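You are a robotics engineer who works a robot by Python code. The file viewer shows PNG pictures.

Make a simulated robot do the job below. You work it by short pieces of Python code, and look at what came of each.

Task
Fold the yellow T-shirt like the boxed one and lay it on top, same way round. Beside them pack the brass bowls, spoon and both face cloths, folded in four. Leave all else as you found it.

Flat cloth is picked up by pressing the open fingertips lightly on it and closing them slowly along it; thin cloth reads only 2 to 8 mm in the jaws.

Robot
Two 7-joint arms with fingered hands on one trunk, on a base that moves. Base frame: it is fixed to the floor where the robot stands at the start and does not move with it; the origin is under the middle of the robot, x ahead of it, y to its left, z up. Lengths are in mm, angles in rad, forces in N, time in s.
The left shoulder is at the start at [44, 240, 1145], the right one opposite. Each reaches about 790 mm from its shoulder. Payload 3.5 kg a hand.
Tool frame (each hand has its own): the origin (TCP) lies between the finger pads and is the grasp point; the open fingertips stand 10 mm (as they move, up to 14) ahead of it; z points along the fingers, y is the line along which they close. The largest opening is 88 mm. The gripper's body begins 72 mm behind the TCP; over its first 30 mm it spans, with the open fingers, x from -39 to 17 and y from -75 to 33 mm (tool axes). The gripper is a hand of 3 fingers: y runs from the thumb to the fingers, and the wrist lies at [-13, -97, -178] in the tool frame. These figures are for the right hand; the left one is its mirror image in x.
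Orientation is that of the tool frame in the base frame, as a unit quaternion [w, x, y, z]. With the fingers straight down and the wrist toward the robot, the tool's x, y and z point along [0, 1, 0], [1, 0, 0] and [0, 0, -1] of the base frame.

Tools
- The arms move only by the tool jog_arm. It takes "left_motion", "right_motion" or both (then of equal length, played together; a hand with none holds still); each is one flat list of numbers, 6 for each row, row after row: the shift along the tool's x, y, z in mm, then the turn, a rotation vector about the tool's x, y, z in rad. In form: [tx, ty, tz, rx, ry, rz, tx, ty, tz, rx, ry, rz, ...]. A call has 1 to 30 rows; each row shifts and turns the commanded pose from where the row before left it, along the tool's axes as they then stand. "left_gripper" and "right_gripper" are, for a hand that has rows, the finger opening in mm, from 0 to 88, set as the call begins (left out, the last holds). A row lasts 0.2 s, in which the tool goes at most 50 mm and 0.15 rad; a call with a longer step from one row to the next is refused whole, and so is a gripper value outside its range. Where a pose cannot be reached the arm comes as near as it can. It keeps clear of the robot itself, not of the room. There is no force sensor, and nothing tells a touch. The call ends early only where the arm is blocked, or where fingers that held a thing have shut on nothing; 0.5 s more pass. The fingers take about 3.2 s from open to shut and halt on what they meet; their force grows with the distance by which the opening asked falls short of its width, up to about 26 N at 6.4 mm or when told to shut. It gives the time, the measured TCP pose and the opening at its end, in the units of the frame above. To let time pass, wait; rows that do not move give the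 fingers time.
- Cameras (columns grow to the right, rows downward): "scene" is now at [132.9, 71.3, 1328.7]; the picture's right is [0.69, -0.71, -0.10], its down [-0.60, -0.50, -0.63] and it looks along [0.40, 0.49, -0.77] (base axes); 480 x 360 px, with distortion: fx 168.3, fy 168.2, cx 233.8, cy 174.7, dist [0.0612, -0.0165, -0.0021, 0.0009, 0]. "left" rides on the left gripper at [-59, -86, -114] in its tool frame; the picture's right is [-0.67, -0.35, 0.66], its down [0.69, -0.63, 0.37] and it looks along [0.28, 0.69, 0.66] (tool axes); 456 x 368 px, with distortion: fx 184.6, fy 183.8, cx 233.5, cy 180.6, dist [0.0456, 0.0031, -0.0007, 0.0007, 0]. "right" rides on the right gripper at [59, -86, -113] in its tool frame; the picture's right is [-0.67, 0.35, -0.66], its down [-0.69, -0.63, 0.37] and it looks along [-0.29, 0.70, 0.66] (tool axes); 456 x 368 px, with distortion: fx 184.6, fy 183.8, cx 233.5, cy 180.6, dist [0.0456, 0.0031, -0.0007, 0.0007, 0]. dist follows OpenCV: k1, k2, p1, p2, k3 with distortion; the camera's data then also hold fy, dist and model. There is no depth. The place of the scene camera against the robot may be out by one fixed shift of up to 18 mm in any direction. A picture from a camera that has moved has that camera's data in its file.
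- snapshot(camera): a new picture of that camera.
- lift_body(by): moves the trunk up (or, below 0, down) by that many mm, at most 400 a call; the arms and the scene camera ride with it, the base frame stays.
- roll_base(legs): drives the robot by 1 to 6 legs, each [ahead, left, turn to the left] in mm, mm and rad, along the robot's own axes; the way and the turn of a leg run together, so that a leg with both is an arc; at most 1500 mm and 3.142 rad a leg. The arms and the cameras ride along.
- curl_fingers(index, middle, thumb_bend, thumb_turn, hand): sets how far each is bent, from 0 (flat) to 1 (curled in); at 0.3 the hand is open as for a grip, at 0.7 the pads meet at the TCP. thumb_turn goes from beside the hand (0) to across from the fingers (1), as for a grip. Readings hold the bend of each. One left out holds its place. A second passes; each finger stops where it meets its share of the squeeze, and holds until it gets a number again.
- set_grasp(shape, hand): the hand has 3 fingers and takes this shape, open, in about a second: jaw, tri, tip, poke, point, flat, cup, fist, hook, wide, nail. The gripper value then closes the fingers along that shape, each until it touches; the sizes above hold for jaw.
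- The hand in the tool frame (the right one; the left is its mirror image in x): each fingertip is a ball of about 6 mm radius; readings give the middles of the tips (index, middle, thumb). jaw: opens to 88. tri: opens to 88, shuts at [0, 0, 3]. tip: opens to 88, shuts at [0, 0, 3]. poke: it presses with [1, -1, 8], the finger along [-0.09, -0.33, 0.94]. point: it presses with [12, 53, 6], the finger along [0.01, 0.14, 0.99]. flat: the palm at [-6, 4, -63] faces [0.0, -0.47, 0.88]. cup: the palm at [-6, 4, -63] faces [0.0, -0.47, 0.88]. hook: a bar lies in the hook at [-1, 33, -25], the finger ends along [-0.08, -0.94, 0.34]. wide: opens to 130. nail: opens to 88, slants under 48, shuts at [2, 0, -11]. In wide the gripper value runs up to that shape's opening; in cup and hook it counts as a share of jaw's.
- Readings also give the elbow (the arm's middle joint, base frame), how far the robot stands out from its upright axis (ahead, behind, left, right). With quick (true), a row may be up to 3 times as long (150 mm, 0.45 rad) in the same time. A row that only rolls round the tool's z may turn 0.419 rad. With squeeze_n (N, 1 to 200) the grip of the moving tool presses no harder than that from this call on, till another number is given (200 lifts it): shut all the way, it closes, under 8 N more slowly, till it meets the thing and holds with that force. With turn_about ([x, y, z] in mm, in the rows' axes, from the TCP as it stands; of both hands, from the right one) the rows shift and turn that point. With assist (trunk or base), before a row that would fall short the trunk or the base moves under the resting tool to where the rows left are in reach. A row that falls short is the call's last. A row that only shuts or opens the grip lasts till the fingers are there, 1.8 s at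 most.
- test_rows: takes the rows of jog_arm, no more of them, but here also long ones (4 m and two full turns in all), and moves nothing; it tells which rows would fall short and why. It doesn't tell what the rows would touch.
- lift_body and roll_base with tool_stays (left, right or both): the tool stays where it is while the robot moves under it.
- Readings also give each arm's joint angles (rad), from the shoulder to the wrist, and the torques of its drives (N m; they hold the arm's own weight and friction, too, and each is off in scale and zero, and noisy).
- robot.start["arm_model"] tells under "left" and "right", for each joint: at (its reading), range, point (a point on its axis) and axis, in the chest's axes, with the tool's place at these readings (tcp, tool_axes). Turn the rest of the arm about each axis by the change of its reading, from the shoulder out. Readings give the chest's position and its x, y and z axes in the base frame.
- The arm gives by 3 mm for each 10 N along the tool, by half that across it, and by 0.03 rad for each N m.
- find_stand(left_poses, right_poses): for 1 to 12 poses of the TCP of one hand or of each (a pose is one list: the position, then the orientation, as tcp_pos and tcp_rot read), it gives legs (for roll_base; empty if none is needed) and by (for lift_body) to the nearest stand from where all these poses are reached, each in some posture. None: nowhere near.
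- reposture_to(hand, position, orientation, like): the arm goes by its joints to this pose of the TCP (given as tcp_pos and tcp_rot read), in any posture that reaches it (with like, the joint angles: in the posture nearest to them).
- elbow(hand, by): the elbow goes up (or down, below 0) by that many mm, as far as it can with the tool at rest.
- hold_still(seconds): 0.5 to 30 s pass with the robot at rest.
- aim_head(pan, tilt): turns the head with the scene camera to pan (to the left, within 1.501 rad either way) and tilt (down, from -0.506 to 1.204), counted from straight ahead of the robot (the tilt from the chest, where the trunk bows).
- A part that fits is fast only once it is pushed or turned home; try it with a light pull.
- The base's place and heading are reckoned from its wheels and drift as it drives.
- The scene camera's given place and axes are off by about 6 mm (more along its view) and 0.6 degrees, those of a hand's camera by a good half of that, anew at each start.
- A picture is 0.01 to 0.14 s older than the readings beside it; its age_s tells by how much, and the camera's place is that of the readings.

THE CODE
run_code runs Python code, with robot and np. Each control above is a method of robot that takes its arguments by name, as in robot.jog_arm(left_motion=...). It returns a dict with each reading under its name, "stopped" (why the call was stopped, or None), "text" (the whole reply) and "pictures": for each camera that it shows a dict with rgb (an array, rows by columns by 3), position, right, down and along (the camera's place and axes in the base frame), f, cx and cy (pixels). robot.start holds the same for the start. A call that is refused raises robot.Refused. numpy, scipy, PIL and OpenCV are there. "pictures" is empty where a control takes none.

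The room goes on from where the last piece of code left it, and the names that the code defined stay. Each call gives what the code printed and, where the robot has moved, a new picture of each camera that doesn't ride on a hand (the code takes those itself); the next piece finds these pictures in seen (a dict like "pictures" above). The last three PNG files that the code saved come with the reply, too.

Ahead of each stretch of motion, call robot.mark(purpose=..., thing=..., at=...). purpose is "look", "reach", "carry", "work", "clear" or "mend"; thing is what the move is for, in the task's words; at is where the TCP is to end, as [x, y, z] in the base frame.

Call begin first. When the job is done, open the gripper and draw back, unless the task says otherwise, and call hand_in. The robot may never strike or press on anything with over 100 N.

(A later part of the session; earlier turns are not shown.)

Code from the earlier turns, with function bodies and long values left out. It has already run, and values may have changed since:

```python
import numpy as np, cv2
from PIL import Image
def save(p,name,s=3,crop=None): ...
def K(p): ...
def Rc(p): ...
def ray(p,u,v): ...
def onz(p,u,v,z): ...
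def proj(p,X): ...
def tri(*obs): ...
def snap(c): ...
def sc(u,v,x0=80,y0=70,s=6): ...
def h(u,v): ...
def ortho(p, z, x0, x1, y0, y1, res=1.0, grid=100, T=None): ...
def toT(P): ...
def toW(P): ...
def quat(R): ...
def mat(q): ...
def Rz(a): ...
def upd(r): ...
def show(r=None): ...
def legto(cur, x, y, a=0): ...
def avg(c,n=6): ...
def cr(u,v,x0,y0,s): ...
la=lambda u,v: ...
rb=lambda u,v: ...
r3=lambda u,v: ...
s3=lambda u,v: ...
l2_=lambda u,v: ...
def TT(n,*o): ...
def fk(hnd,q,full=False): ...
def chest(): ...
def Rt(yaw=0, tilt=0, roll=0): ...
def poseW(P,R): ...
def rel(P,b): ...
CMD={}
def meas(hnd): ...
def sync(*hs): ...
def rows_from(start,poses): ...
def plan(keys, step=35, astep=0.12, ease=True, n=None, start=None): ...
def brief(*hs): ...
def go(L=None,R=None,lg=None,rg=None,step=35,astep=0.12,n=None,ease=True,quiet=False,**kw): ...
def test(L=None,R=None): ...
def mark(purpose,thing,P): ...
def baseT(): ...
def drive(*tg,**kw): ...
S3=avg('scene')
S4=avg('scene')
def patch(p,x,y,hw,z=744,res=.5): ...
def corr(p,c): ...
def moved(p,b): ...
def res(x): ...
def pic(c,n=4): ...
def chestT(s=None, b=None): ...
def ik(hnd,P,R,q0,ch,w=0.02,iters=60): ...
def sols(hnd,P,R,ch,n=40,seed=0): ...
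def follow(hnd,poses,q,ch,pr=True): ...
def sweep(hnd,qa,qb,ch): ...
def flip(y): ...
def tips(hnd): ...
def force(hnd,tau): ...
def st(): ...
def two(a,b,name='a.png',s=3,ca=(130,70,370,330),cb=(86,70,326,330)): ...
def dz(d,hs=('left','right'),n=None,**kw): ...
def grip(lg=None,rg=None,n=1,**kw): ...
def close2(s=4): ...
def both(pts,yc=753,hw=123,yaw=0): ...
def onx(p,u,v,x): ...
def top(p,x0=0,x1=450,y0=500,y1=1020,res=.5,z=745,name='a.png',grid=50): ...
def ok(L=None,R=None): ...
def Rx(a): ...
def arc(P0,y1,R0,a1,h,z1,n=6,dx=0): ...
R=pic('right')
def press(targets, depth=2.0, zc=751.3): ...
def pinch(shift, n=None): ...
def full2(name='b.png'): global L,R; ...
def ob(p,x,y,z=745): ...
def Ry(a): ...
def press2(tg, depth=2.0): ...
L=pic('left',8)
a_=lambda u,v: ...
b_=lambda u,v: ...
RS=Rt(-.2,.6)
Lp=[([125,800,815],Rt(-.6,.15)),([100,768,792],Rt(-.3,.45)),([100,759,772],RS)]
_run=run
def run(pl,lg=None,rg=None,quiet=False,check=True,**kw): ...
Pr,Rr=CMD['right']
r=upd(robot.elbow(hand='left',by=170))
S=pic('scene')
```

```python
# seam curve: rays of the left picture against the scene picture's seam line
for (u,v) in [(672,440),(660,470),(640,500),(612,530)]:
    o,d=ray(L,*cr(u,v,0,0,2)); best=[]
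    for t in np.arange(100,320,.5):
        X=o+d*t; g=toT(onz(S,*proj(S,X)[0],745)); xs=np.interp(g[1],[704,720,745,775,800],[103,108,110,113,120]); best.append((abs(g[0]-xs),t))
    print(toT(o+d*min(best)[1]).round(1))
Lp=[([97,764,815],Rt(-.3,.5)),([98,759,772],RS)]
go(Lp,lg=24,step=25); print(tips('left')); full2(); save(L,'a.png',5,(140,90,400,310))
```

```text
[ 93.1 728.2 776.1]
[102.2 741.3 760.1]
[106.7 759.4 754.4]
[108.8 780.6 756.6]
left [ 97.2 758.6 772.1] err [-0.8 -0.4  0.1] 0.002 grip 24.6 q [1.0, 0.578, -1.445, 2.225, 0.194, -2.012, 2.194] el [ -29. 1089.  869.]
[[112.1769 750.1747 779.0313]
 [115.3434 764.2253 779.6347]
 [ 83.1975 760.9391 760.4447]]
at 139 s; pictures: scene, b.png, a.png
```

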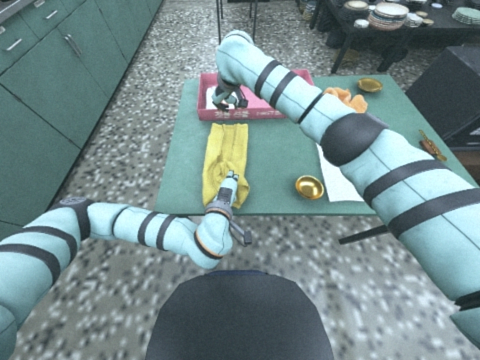

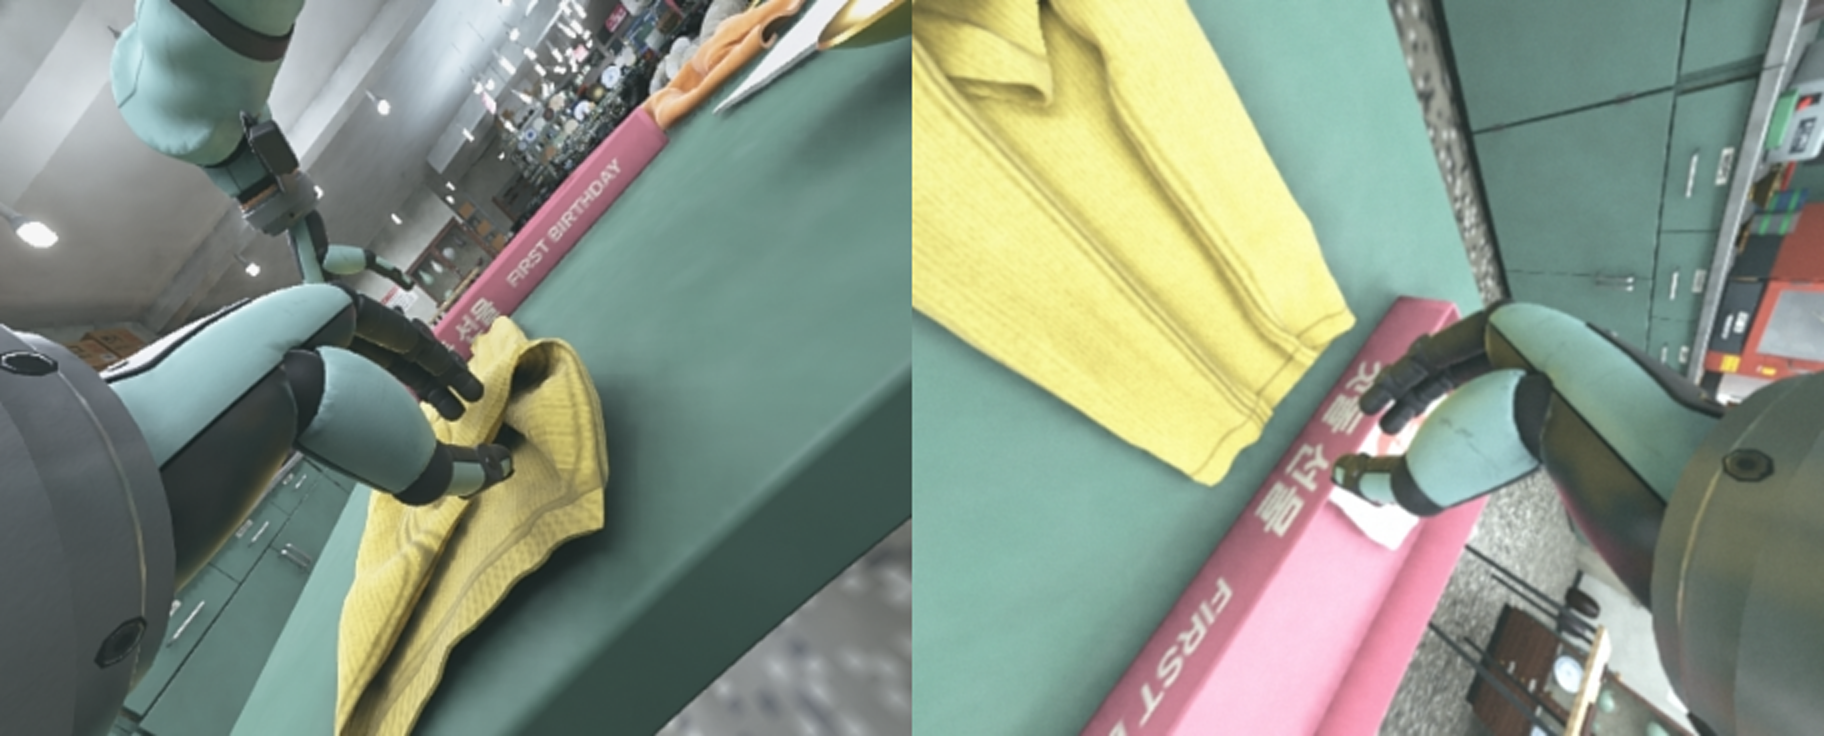

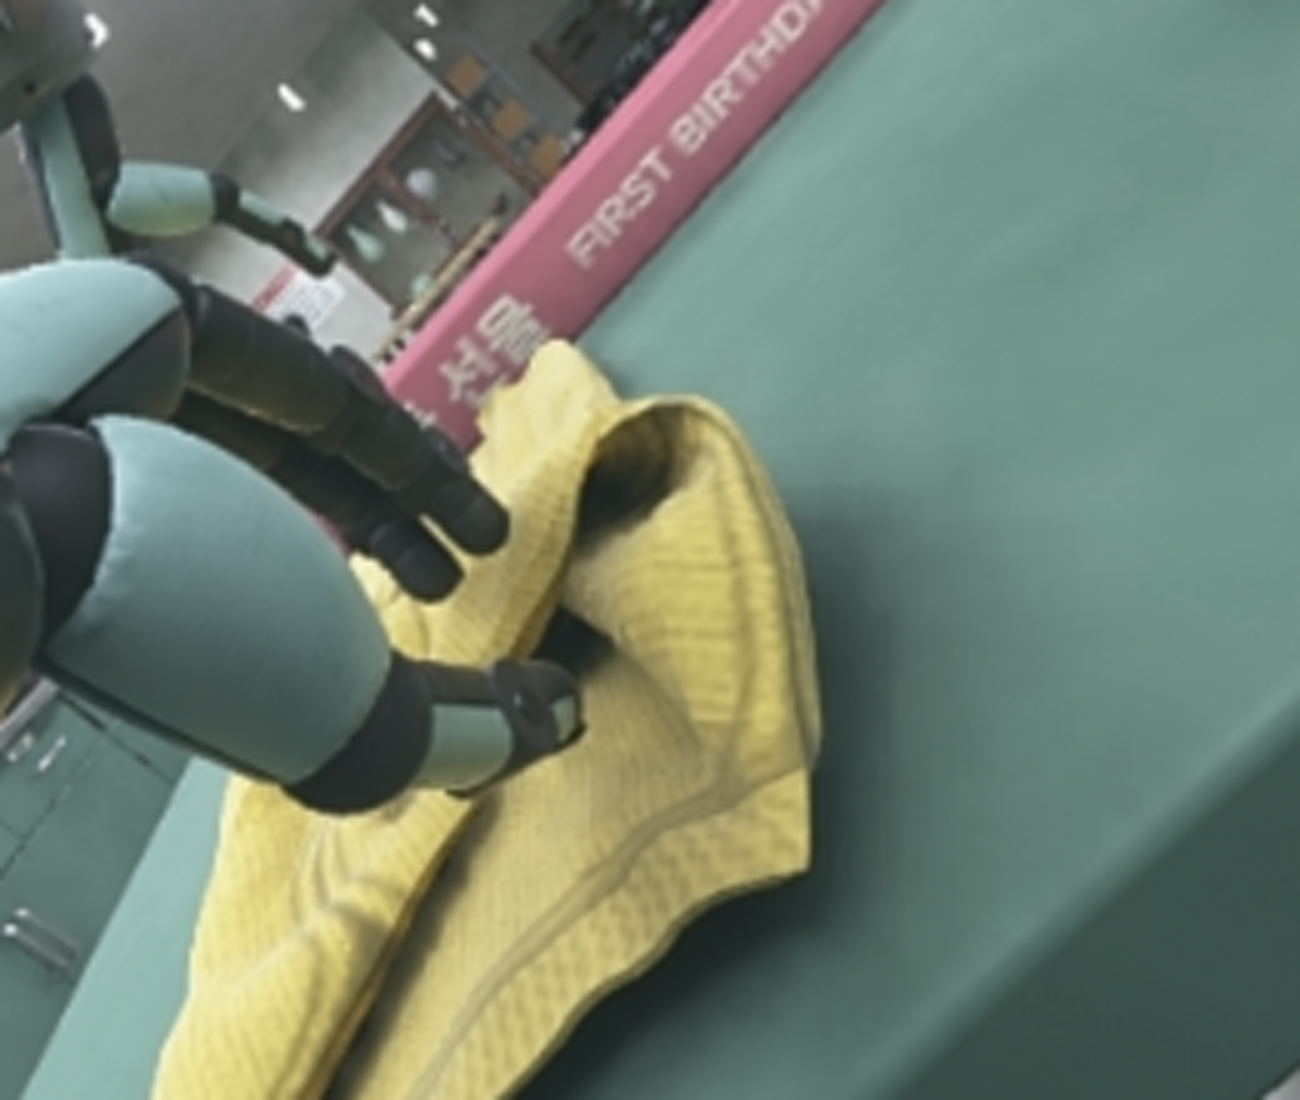

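```python
go([([101,758,764.5],RS),([113,756,764],RS)],step=8,quiet=True)
grip(lg=0); st()
go([([108,745,790],RS),([101,715,812],Rx(.15)@RS)],step=18); full2(); S=pic('scene'); save(S,'a.png',6,(150,100,330,240))
```

```text
left [112.4 755.9 764.4] err [-0.6 -0.1  0.4] g 0.0 tipz [762.9 760.7 757.5] tau [9.49, 1.84, 3.96, 4.08, -0.49, -0.23] bend [0.7, 0.71, 0.7, 1.0]
right [349.4 762.5 849.7] err [ 0.1 -0.1  0.5] g 19.4 tipz [839.9 845.8 853.1] tau [14.51, 3.86, 3.11, 2.4, -0.12, 0.09] bend [0.61, 0.61, 0.61, 1.0]
left [100.5 714.7 812.5] err [-0.5 -0.3  0.5] 0.004 grip 0.0 q [1.031, 0.36, -1.302, 2.168, 0.4, -2.236, 2.007] el [ -20. 1024.  857.]
at 144 s; pictures: scene, b.png, a.png
```

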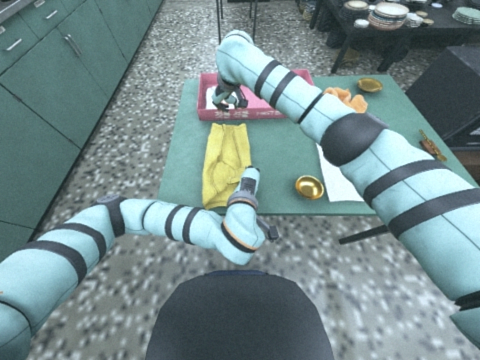

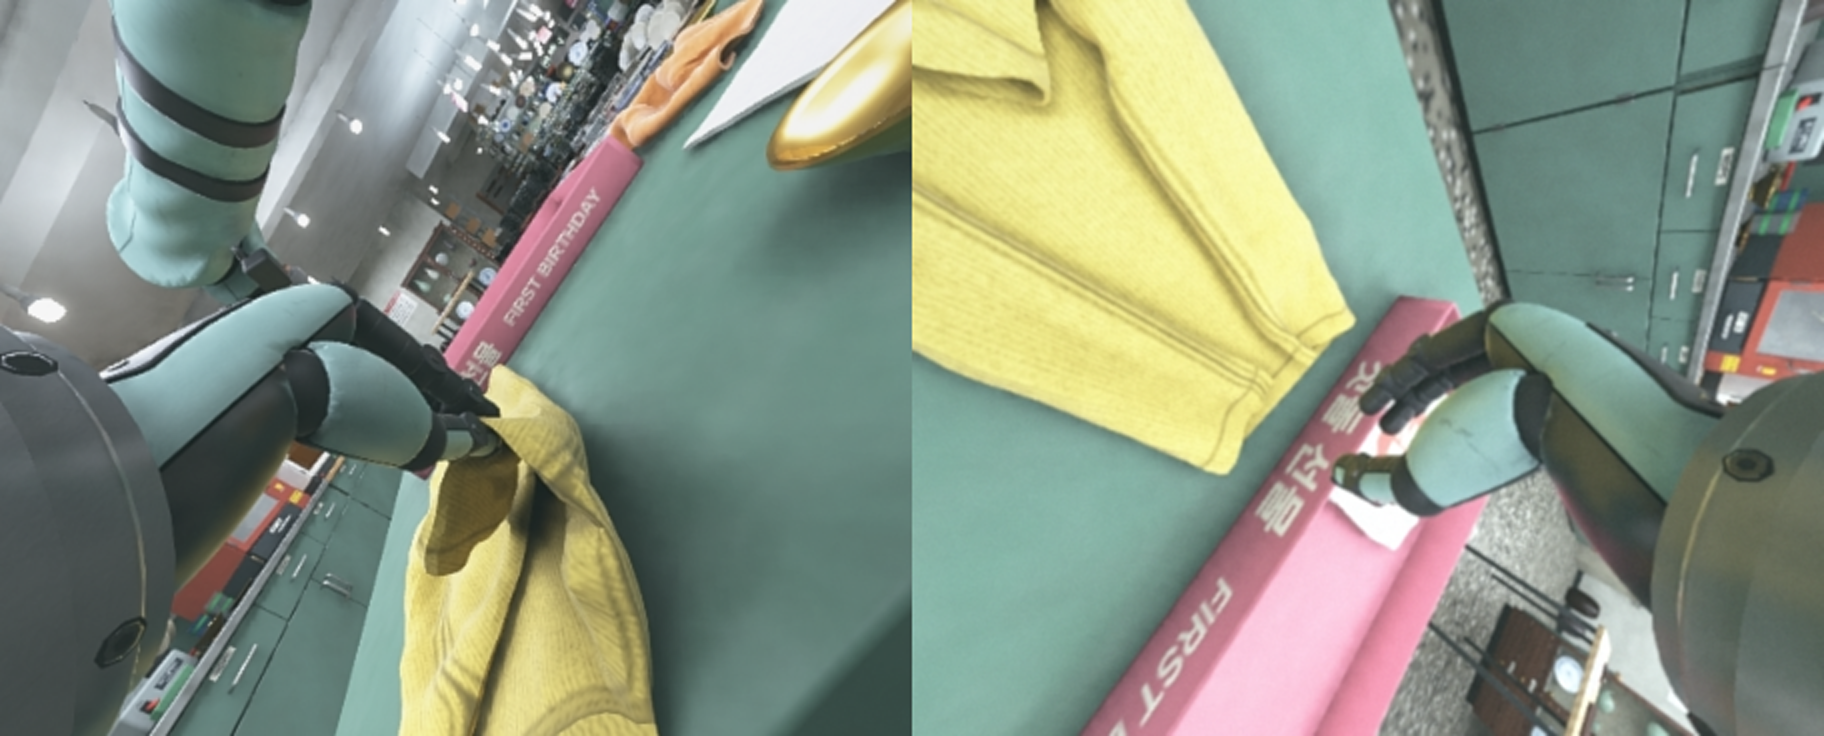

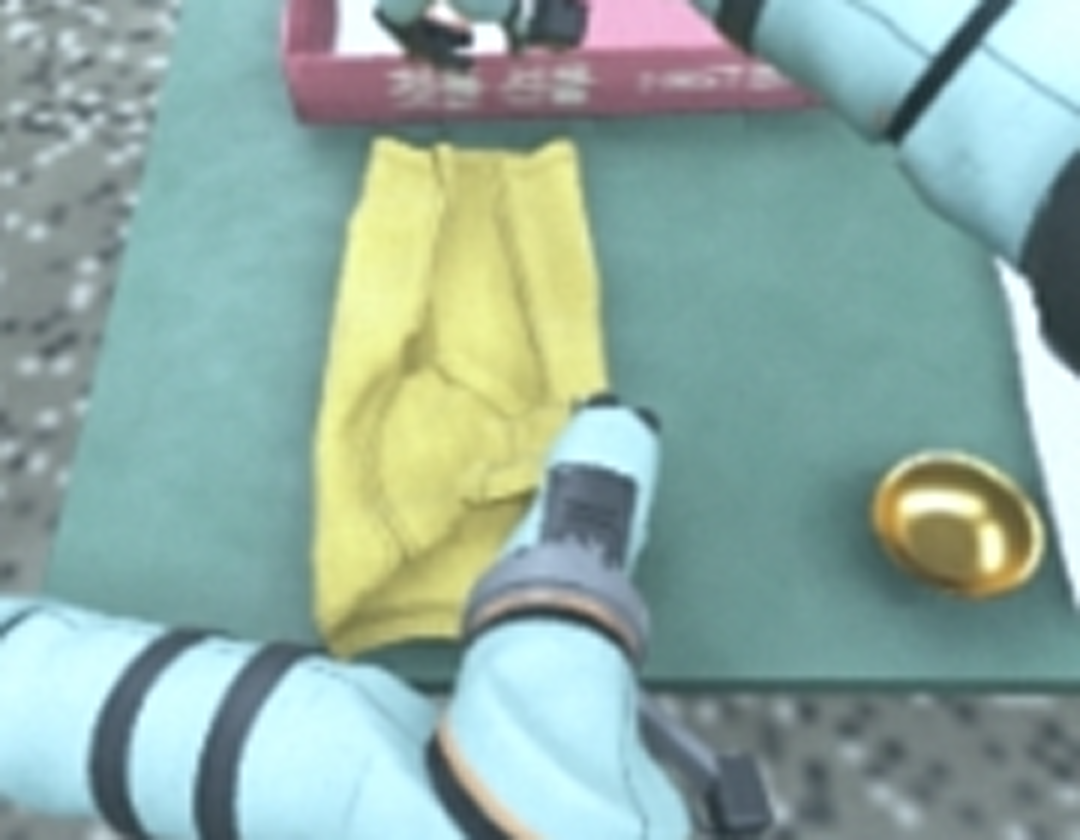

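```python
go([([98,685,808],Rx(.3)@RS),([97,662,792],Rx(.4)@RS)],step=18); full2(); S=pic('scene'); save(S,'a.png',6,(150,100,330,240))
```

```text
left [ 96.2 661.8 792.6] err [-0.8 -0.2  0.6] 0.006 grip 0.0 q [1.086, 0.113, -1.337, 1.887, 0.49, -2.374, 1.908] el [-23. 948. 855.]
at 147 s; pictures: scene, b.png, a.png
```

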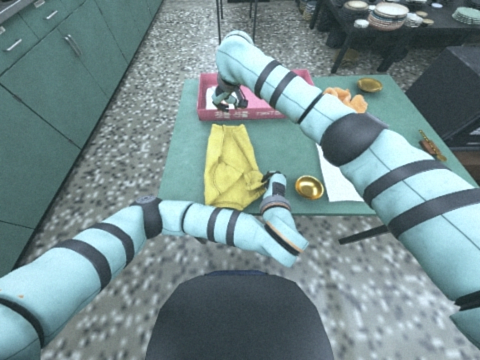

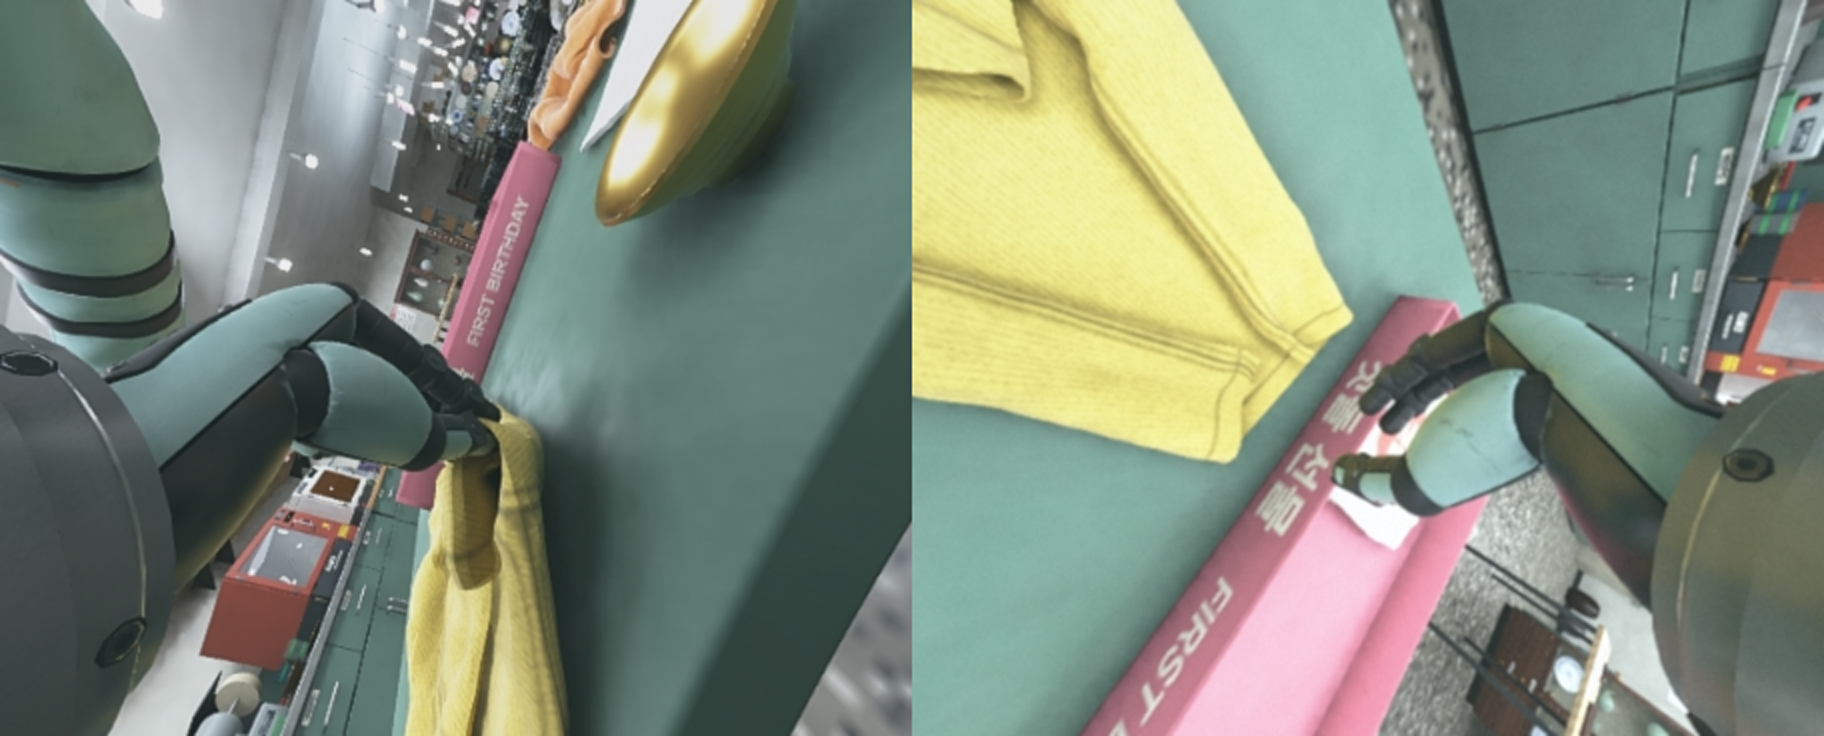

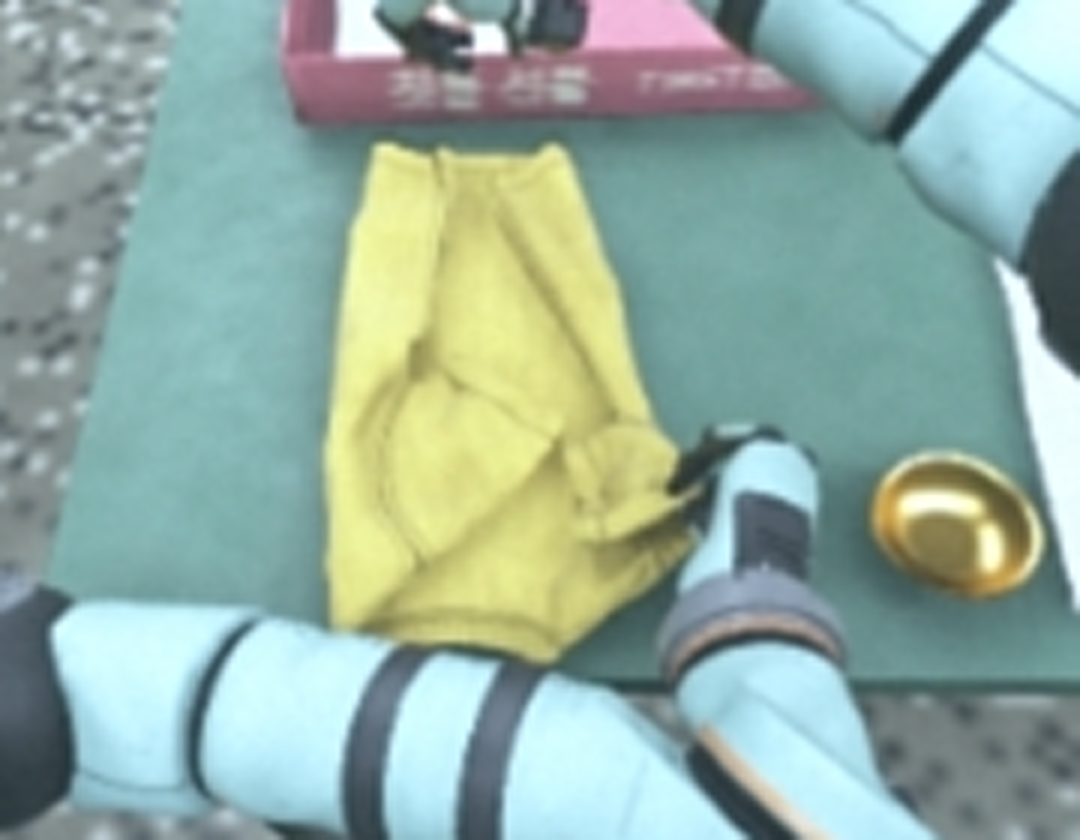

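```python
mark('work','yellow T-shirt',[92,765,765])
go([([93,695,801],Rx(.25)@RS),([91,738,791],Rx(.05)@RS),([90,764,767],Rx(-.15)@Rt(-.3,.6))],step=16); full2(); S=pic('scene'); top(S,x0=-20);
```

```text
left [ 89.3 764.1 767.4] err [-0.7  0.1  0.4] 0.006 grip 0.0 q [1.037, 0.709, -1.552, 2.267, 0.007, -1.773, 2.316] el [ -27. 1122.  893.]
at 149 s; pictures: scene, b.png, a.png
```

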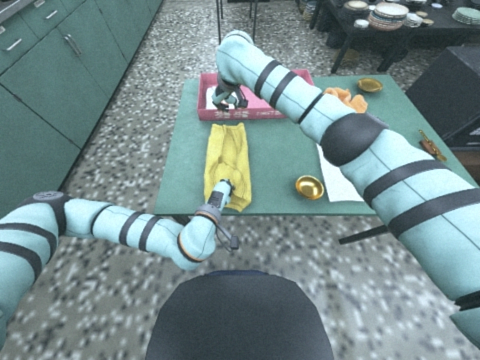

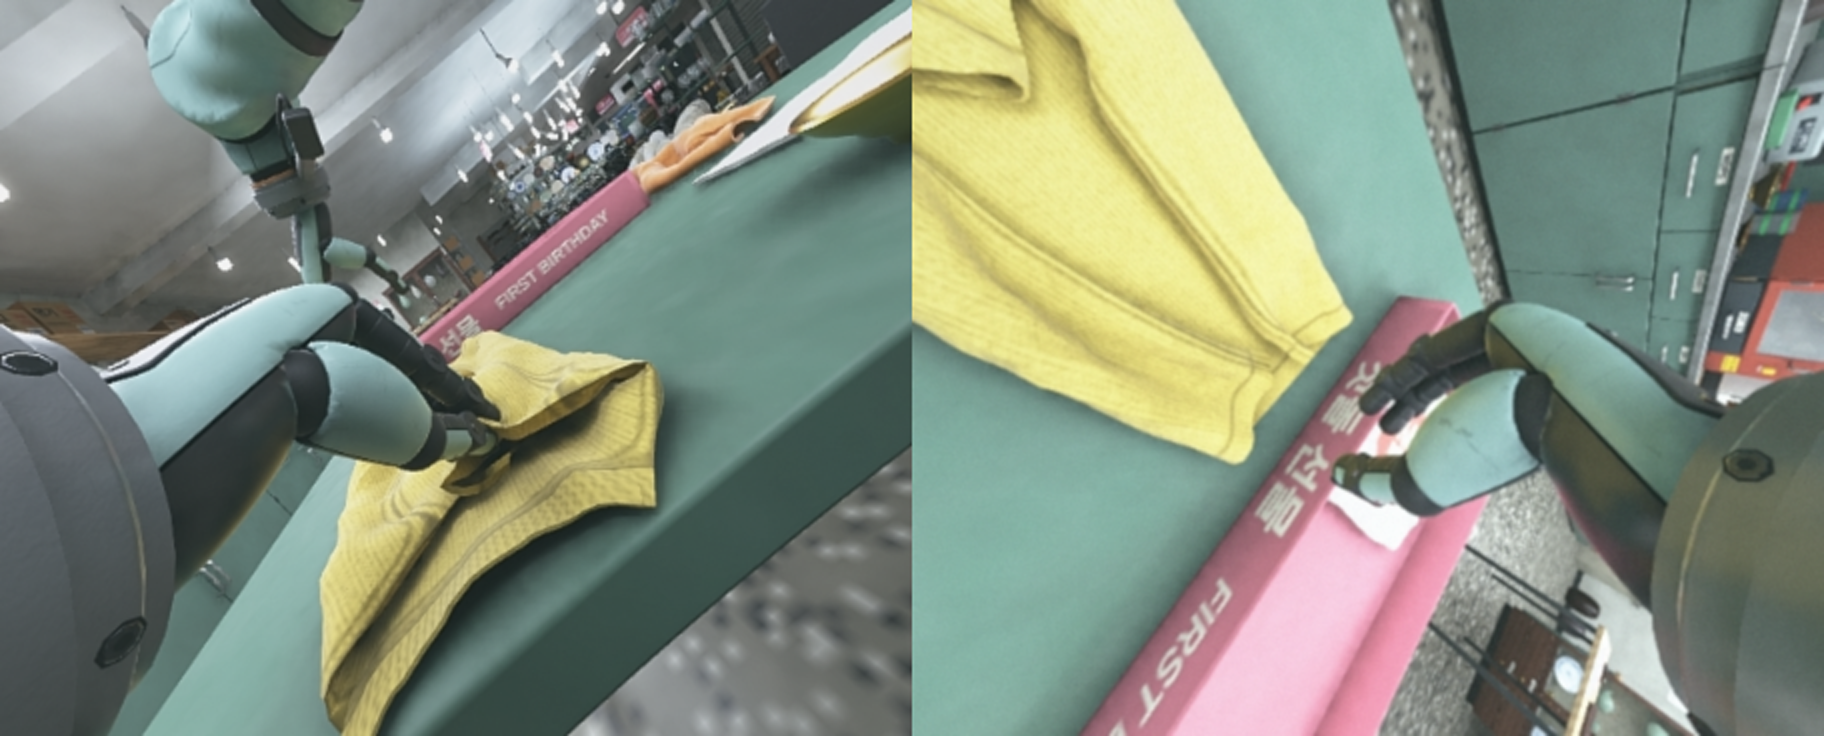

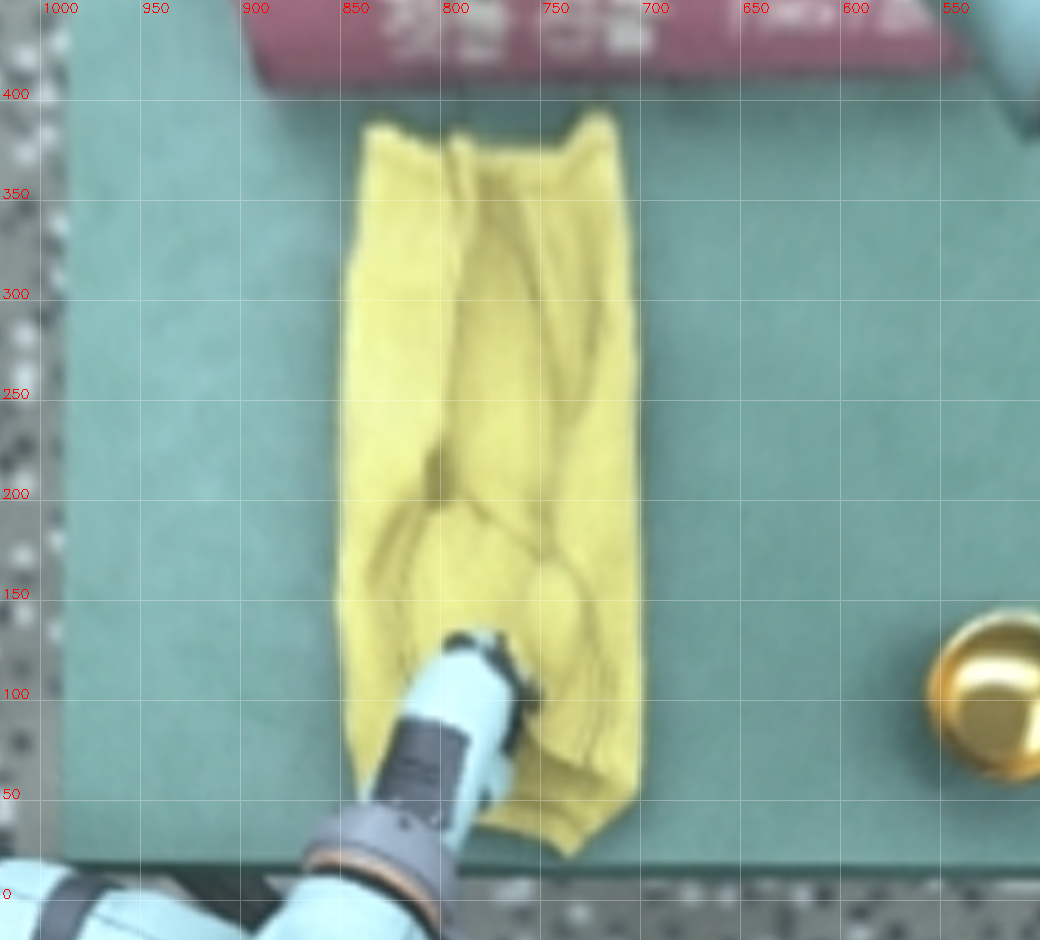

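```python
mark('clear','yellow T-shirt',[80,800,810])
Pl,Rl=CMD['left']
go([(Pl+[-2,0,1],Rl),(Pl+[-10,0,1],Rl),(Pl+[-20,0,4],Rl)],lg=14,n=4,ease=False,quiet=True)
mark('reach','yellow T-shirt',[300,850,810])
Lp=[([66,772,800],Rt(-.3,.45)),([180,850,830],Rt(-.4,.25)),([290,865,820],Rt(-.45,.1))]
Rp=[([340,745,848],Rx(-.3)@Ry(-.35)@Rt(1.15,0)),([310,700,838],Rt(.7,.1)),([290,680,820],Rt(.45,.1))]
go(Lp,Rp,lg=30,rg=30,step=40); full2(); S=pic('scene'); top(S,x0=-20);
```

```text
left [290.8 865.3 819.9] err [ 0.8  0.3 -0.1] 0.006 grip 30.8 q [1.491, 0.977, -1.321, 1.674, 1.194, -0.937, 1.082] el [  17. 1150. 1044.]
right [288.9 680.1 821.1] err [-1.1  0.1  1.1] 0.006 grip 29.0 q [1.077, 0.574, -0.606, 1.632, 1.075, -1.487, 0.89] el [  1. 417. 907.]
at 153 s; pictures: scene, b.png, a.png
```

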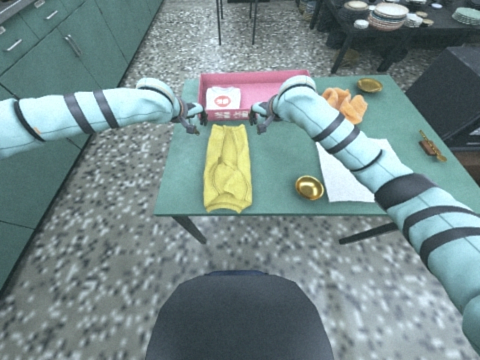

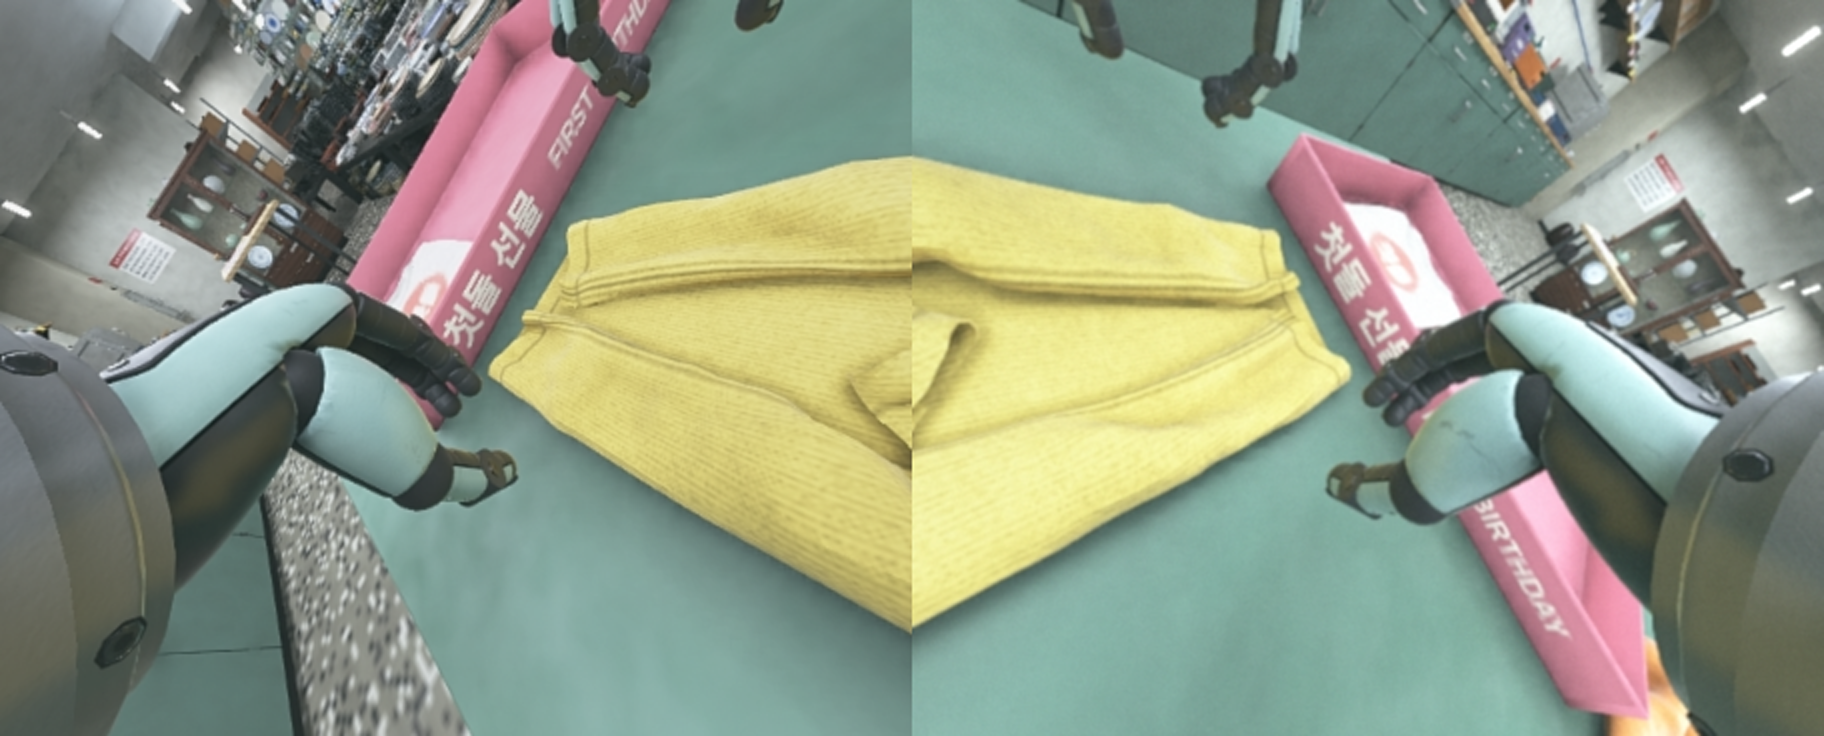

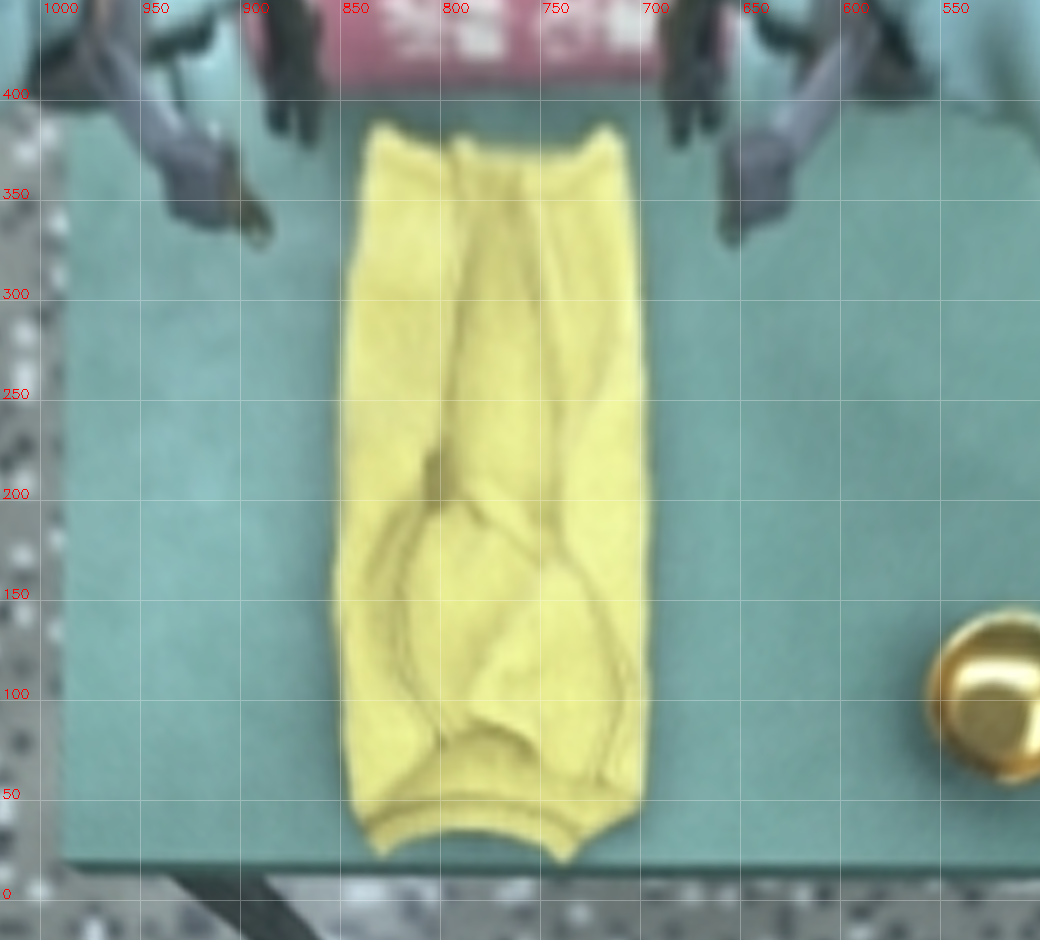

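```python
print('hem corners'); TT('L',(L,*cr(489,375,0,0,2)),(R,*cr(1280-912,232,0,0,2))); TT('R',(L,*cr(570,226,0,0,2)),(R,*cr(1351-912,375,0,0,2)))
for nm,p,v,wl,wr,vw in(('s=0',S3,850,490,945,935),('s=-140',S4,797,472,962,912)):
    print(nm,toT(p['position']).round())
    for z in (300,600,700,800,850):
        print(z,(toT(onz(p,*cr(720,v,0,0,3),z))[0]+340.7).round(),'halfwidth',(np.linalg.norm(onz(p,*cr(wl,vw,0,0,3),z)-onz(p,*cr(wr,vw,0,0,3),z))/2).round())
print('blue',[(z,(toT(onz(S4,*cr(720,770,0,0,3),z))[0]+340.7).round()) for z in (100,200,300,500,600)])
```

```text
hem corners
L [384.8 834.2 747.4] [3.8, 3.8]
R [376.2 710.2 752.2] [0.5, 0.5]
s=0 [-180.  752. 1323.]
300 225.0 halfwidth 350.0
600 207.0 halfwidth 248.0
700 200.0 halfwidth 213.0
800 194.0 halfwidth 179.0
850 191.0 halfwidth 162.0
s=-140 [ -81.  752. 1130.]
300 192.0 halfwidth 321.0
600 217.0 halfwidth 205.0
700 225.0 halfwidth 166.0
800 233.0 halfwidth 128.0
850 237.0 halfwidth 108.0
blue [(100, np.float64(219.0)), (200, np.float64(223.0)), (300, np.float64(227.0)), (500, np.float64(235.0)), (600, np.float64(239.0))]
at 153 s; pictures: none, as the robot has not moved
```

```python
mark('reach','yellow T-shirt',[357,822,753])
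RA=Rt(-.55,0.0); RB=Rt(.55,0.0)
go([([340,835,795],RA),([357,822,772],RA)],[([340,712,795],RB),([357,723,772],RB)],lg=27,rg=27,step=30); print(tips('left'),tips('right'))
full2()
Image.fromarray(np.hstack([top(L,290,430,750,890,.25,name=None,grid=20,z=750),top(R,290,430,650,790,.25,name=None,grid=20,z=750)])).save('a.png')
```

```text
left [357.7 821.5 771.3] err [ 0.7 -0.5 -0.7] 0.002 grip 27.4 q [1.531, 0.62, -1.332, 1.059, 1.518, -0.86, 0.531] el [  54. 1053. 1014.]
right [356.3 722.8 772.6] err [-0.7 -0.2  0.6] 0.009 grip 27.0 q [1.295, 0.344, -0.663, 0.993, 1.117, -1.243, 0.483] el [ 37. 502. 937.]
[[371.6886 807.5524 768.2834]
 [378.3185 818.9704 768.1631]
 [341.1101 832.1113 768.6238]] [[371.1394 737.018  770.2128]
 [377.4904 725.3172 769.2091]
 [339.3808 712.6091 769.9876]]
at 155 s; pictures: scene, b.png, a.png
```

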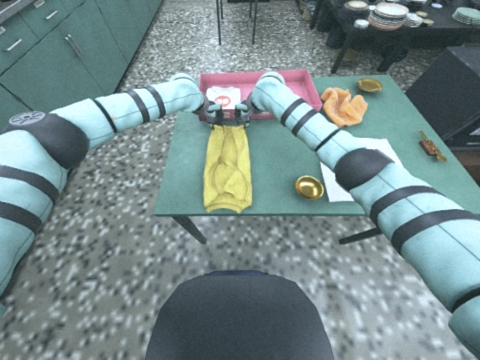

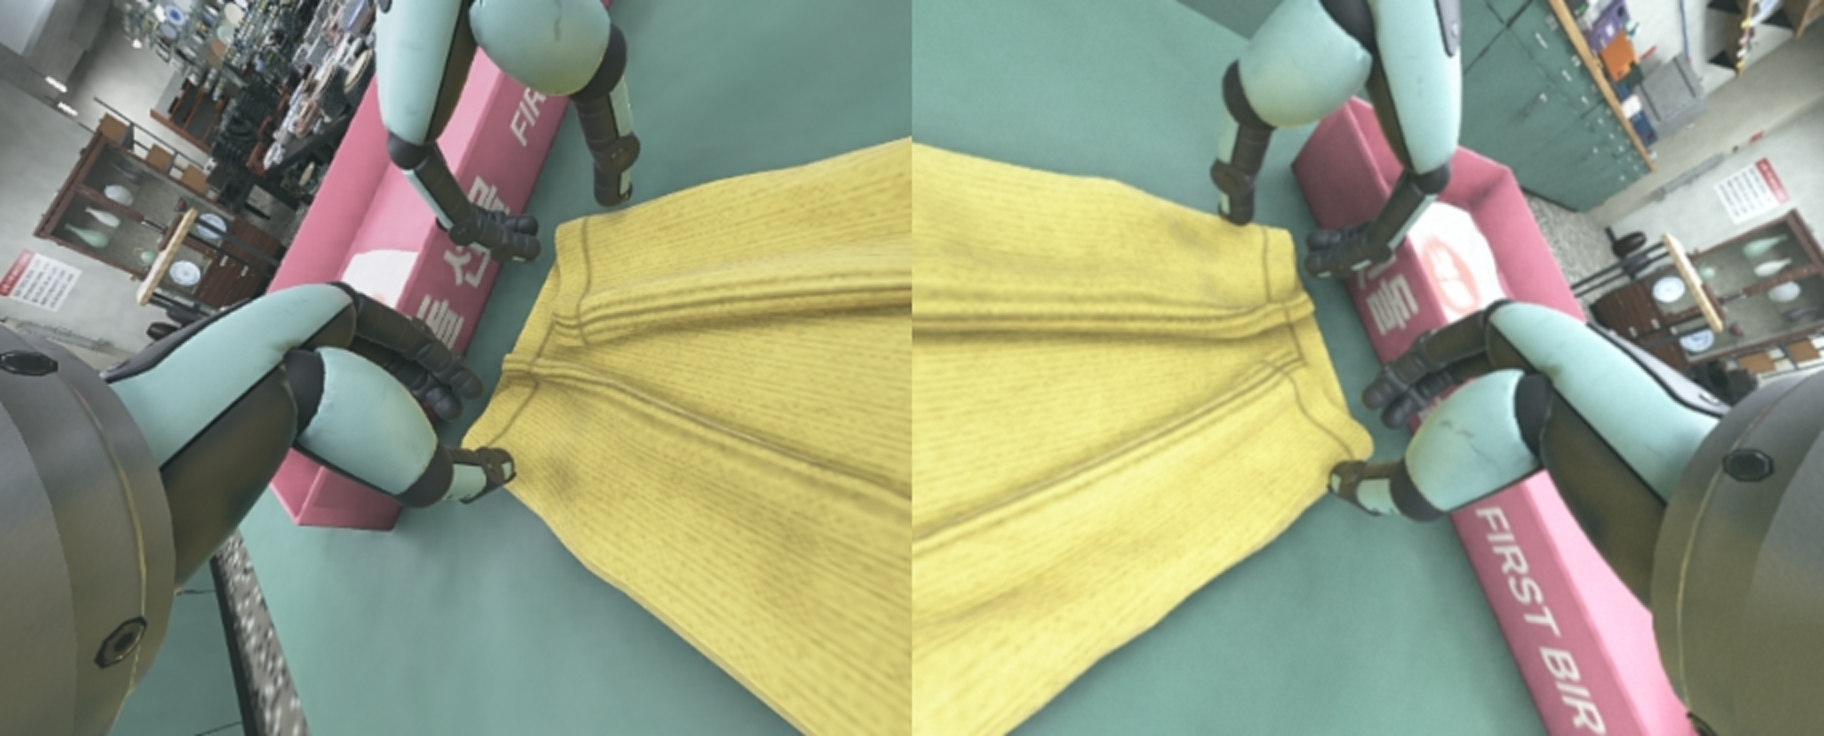

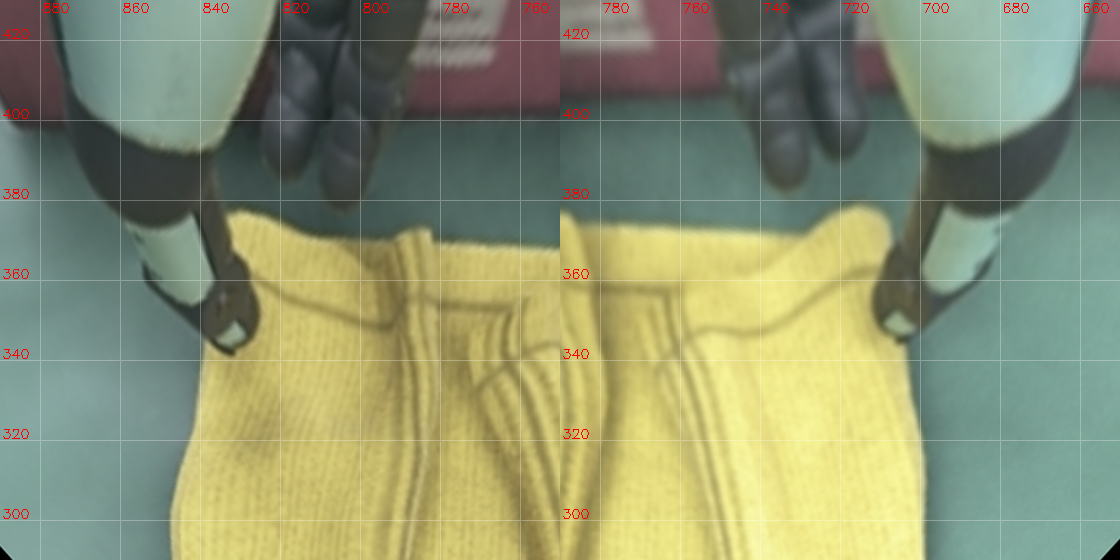

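```python
press2({'left':(359,821,RA),'right':(358.5,724,RB)},1.0); st()
pinch({'left':-9,'right':-9}); st()
mark('work','yellow T-shirt',[72,820,772])
go([([350,825,768],RA),([343,825,795],RA)],[([350,720,768],RB),([343,720,795],RB)],step=16); full2()
```

```text
left [358.1 820.8 752.3] err [-0.2 -0.7  2.7] g 27.6 tipz [749.4 749.3 750.3] tau [12.14, 2.94, 2.58, 0.76, 0.14, -0.35] bend [0.58, 0.59, 0.57, 1.0]
right [358.6 724.4 752.2] err [-0.7  0.1  3.5] g 27.2 tipz [749.  748.8 749.6] tau [11.72, 2.46, 1.82, 1.95, -0.03, 0.01] bend [0.58, 0.57, 0.57, 1.0]
left [350.9 825.  753.2] err [ 0.2 -1.2  3.6] g 0.0 tipz [749.5 750.2 749.6] tau [11.77, 4.55, 2.42, -0.11, -0.17, -0.42] bend [0.68, 0.71, 0.7, 1.0]
right [350.8 720.3 752.3] err [-0.8  0.7  3.6] g 0.0 tipz [750.  748.1 749.3] tau [10.0, 3.93, 1.62, 1.89, -0.2, -0.38] bend [0.7, 0.7, 0.7, 1.0]
left [344.  824.9 795. ] err [ 1.  -0.1  0. ] 0.002 grip 0.0 q [1.566, 0.702, -1.354, 1.203, 1.506, -0.895, 0.637] el [  52. 1073. 1032.]
right [342.3 719.9 796.2] err [-0.7 -0.1  1.2] 0.002 grip 0.0 q [1.274, 0.391, -0.644, 1.138, 1.145, -1.354, 0.571] el [ 36. 487. 936.]
at 160 s; pictures: scene, b.png
```

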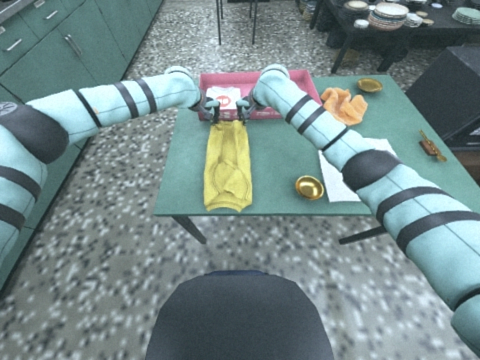

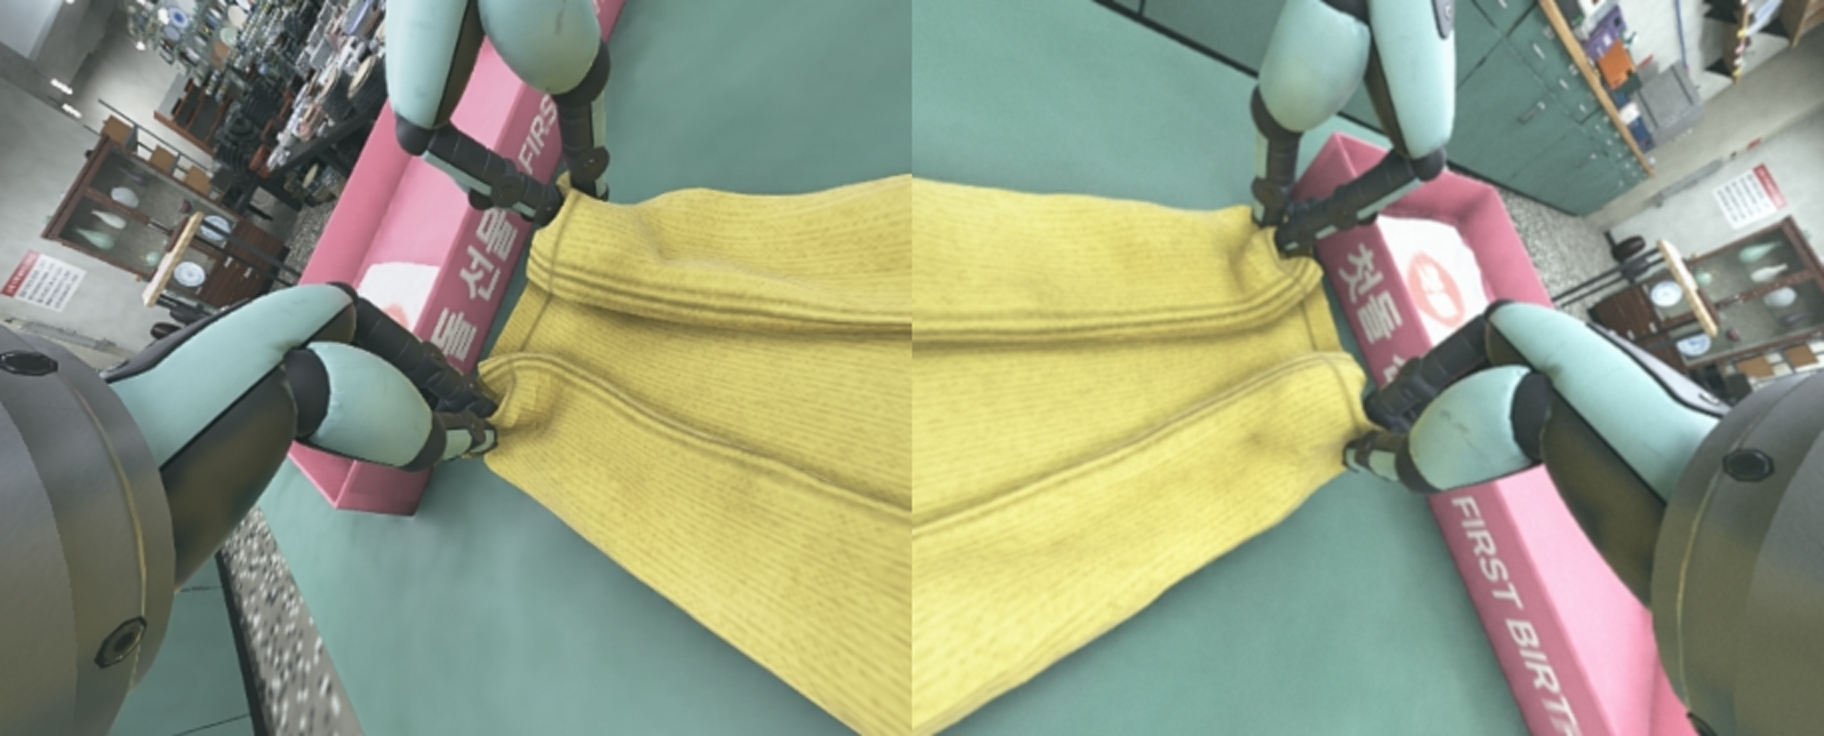

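```python
def pair(pts,yc,hw):
    return [([x,yc+hw,z],Ry(-t)@Rt(-yw,0)) for x,z,t,yw in pts],[([x,yc-hw,z],Ry(-t)@Rt(yw,0)) for x,z,t,yw in pts]
Lp,Rp=pair([(312,843,0.05,.55),(262,875,.1,.55),(205,884,.15,.55)],773,55)
go(Lp,Rp,step=24); full2(); S=pic('scene'); save(S,'a.png',5,(130,60,350,240))
for t,yw in((.5,.5),(.3,.5),(.15,.5)):
    Lq,Rq=pair([(145,866,t*.5,.55),(98,825,t*.8,.5),(74,778,t,yw)],774,56); pl=plan({'left':Lq,'right':Rq},24); print(t,ok(pl['left'],pl['right']))
```

```text
left [205.6 828.2 884.2] err [0.6 0.2 0.2] 0.006 grip 0.0 q [1.642, 1.068, -1.349, 2.072, 1.206, -1.189, 1.358] el [  12. 1159. 1090.]
right [204.6 718.2 884.7] err [-0.4  0.2  0.7] 0.007 grip 0.0 q [1.134, 0.595, -0.651, 2.002, 1.21, -1.848, 1.199] el [ 11. 417. 921.]
0.5 True
0.3 True
0.15 True
at 163 s; pictures: scene, b.png, a.png
```

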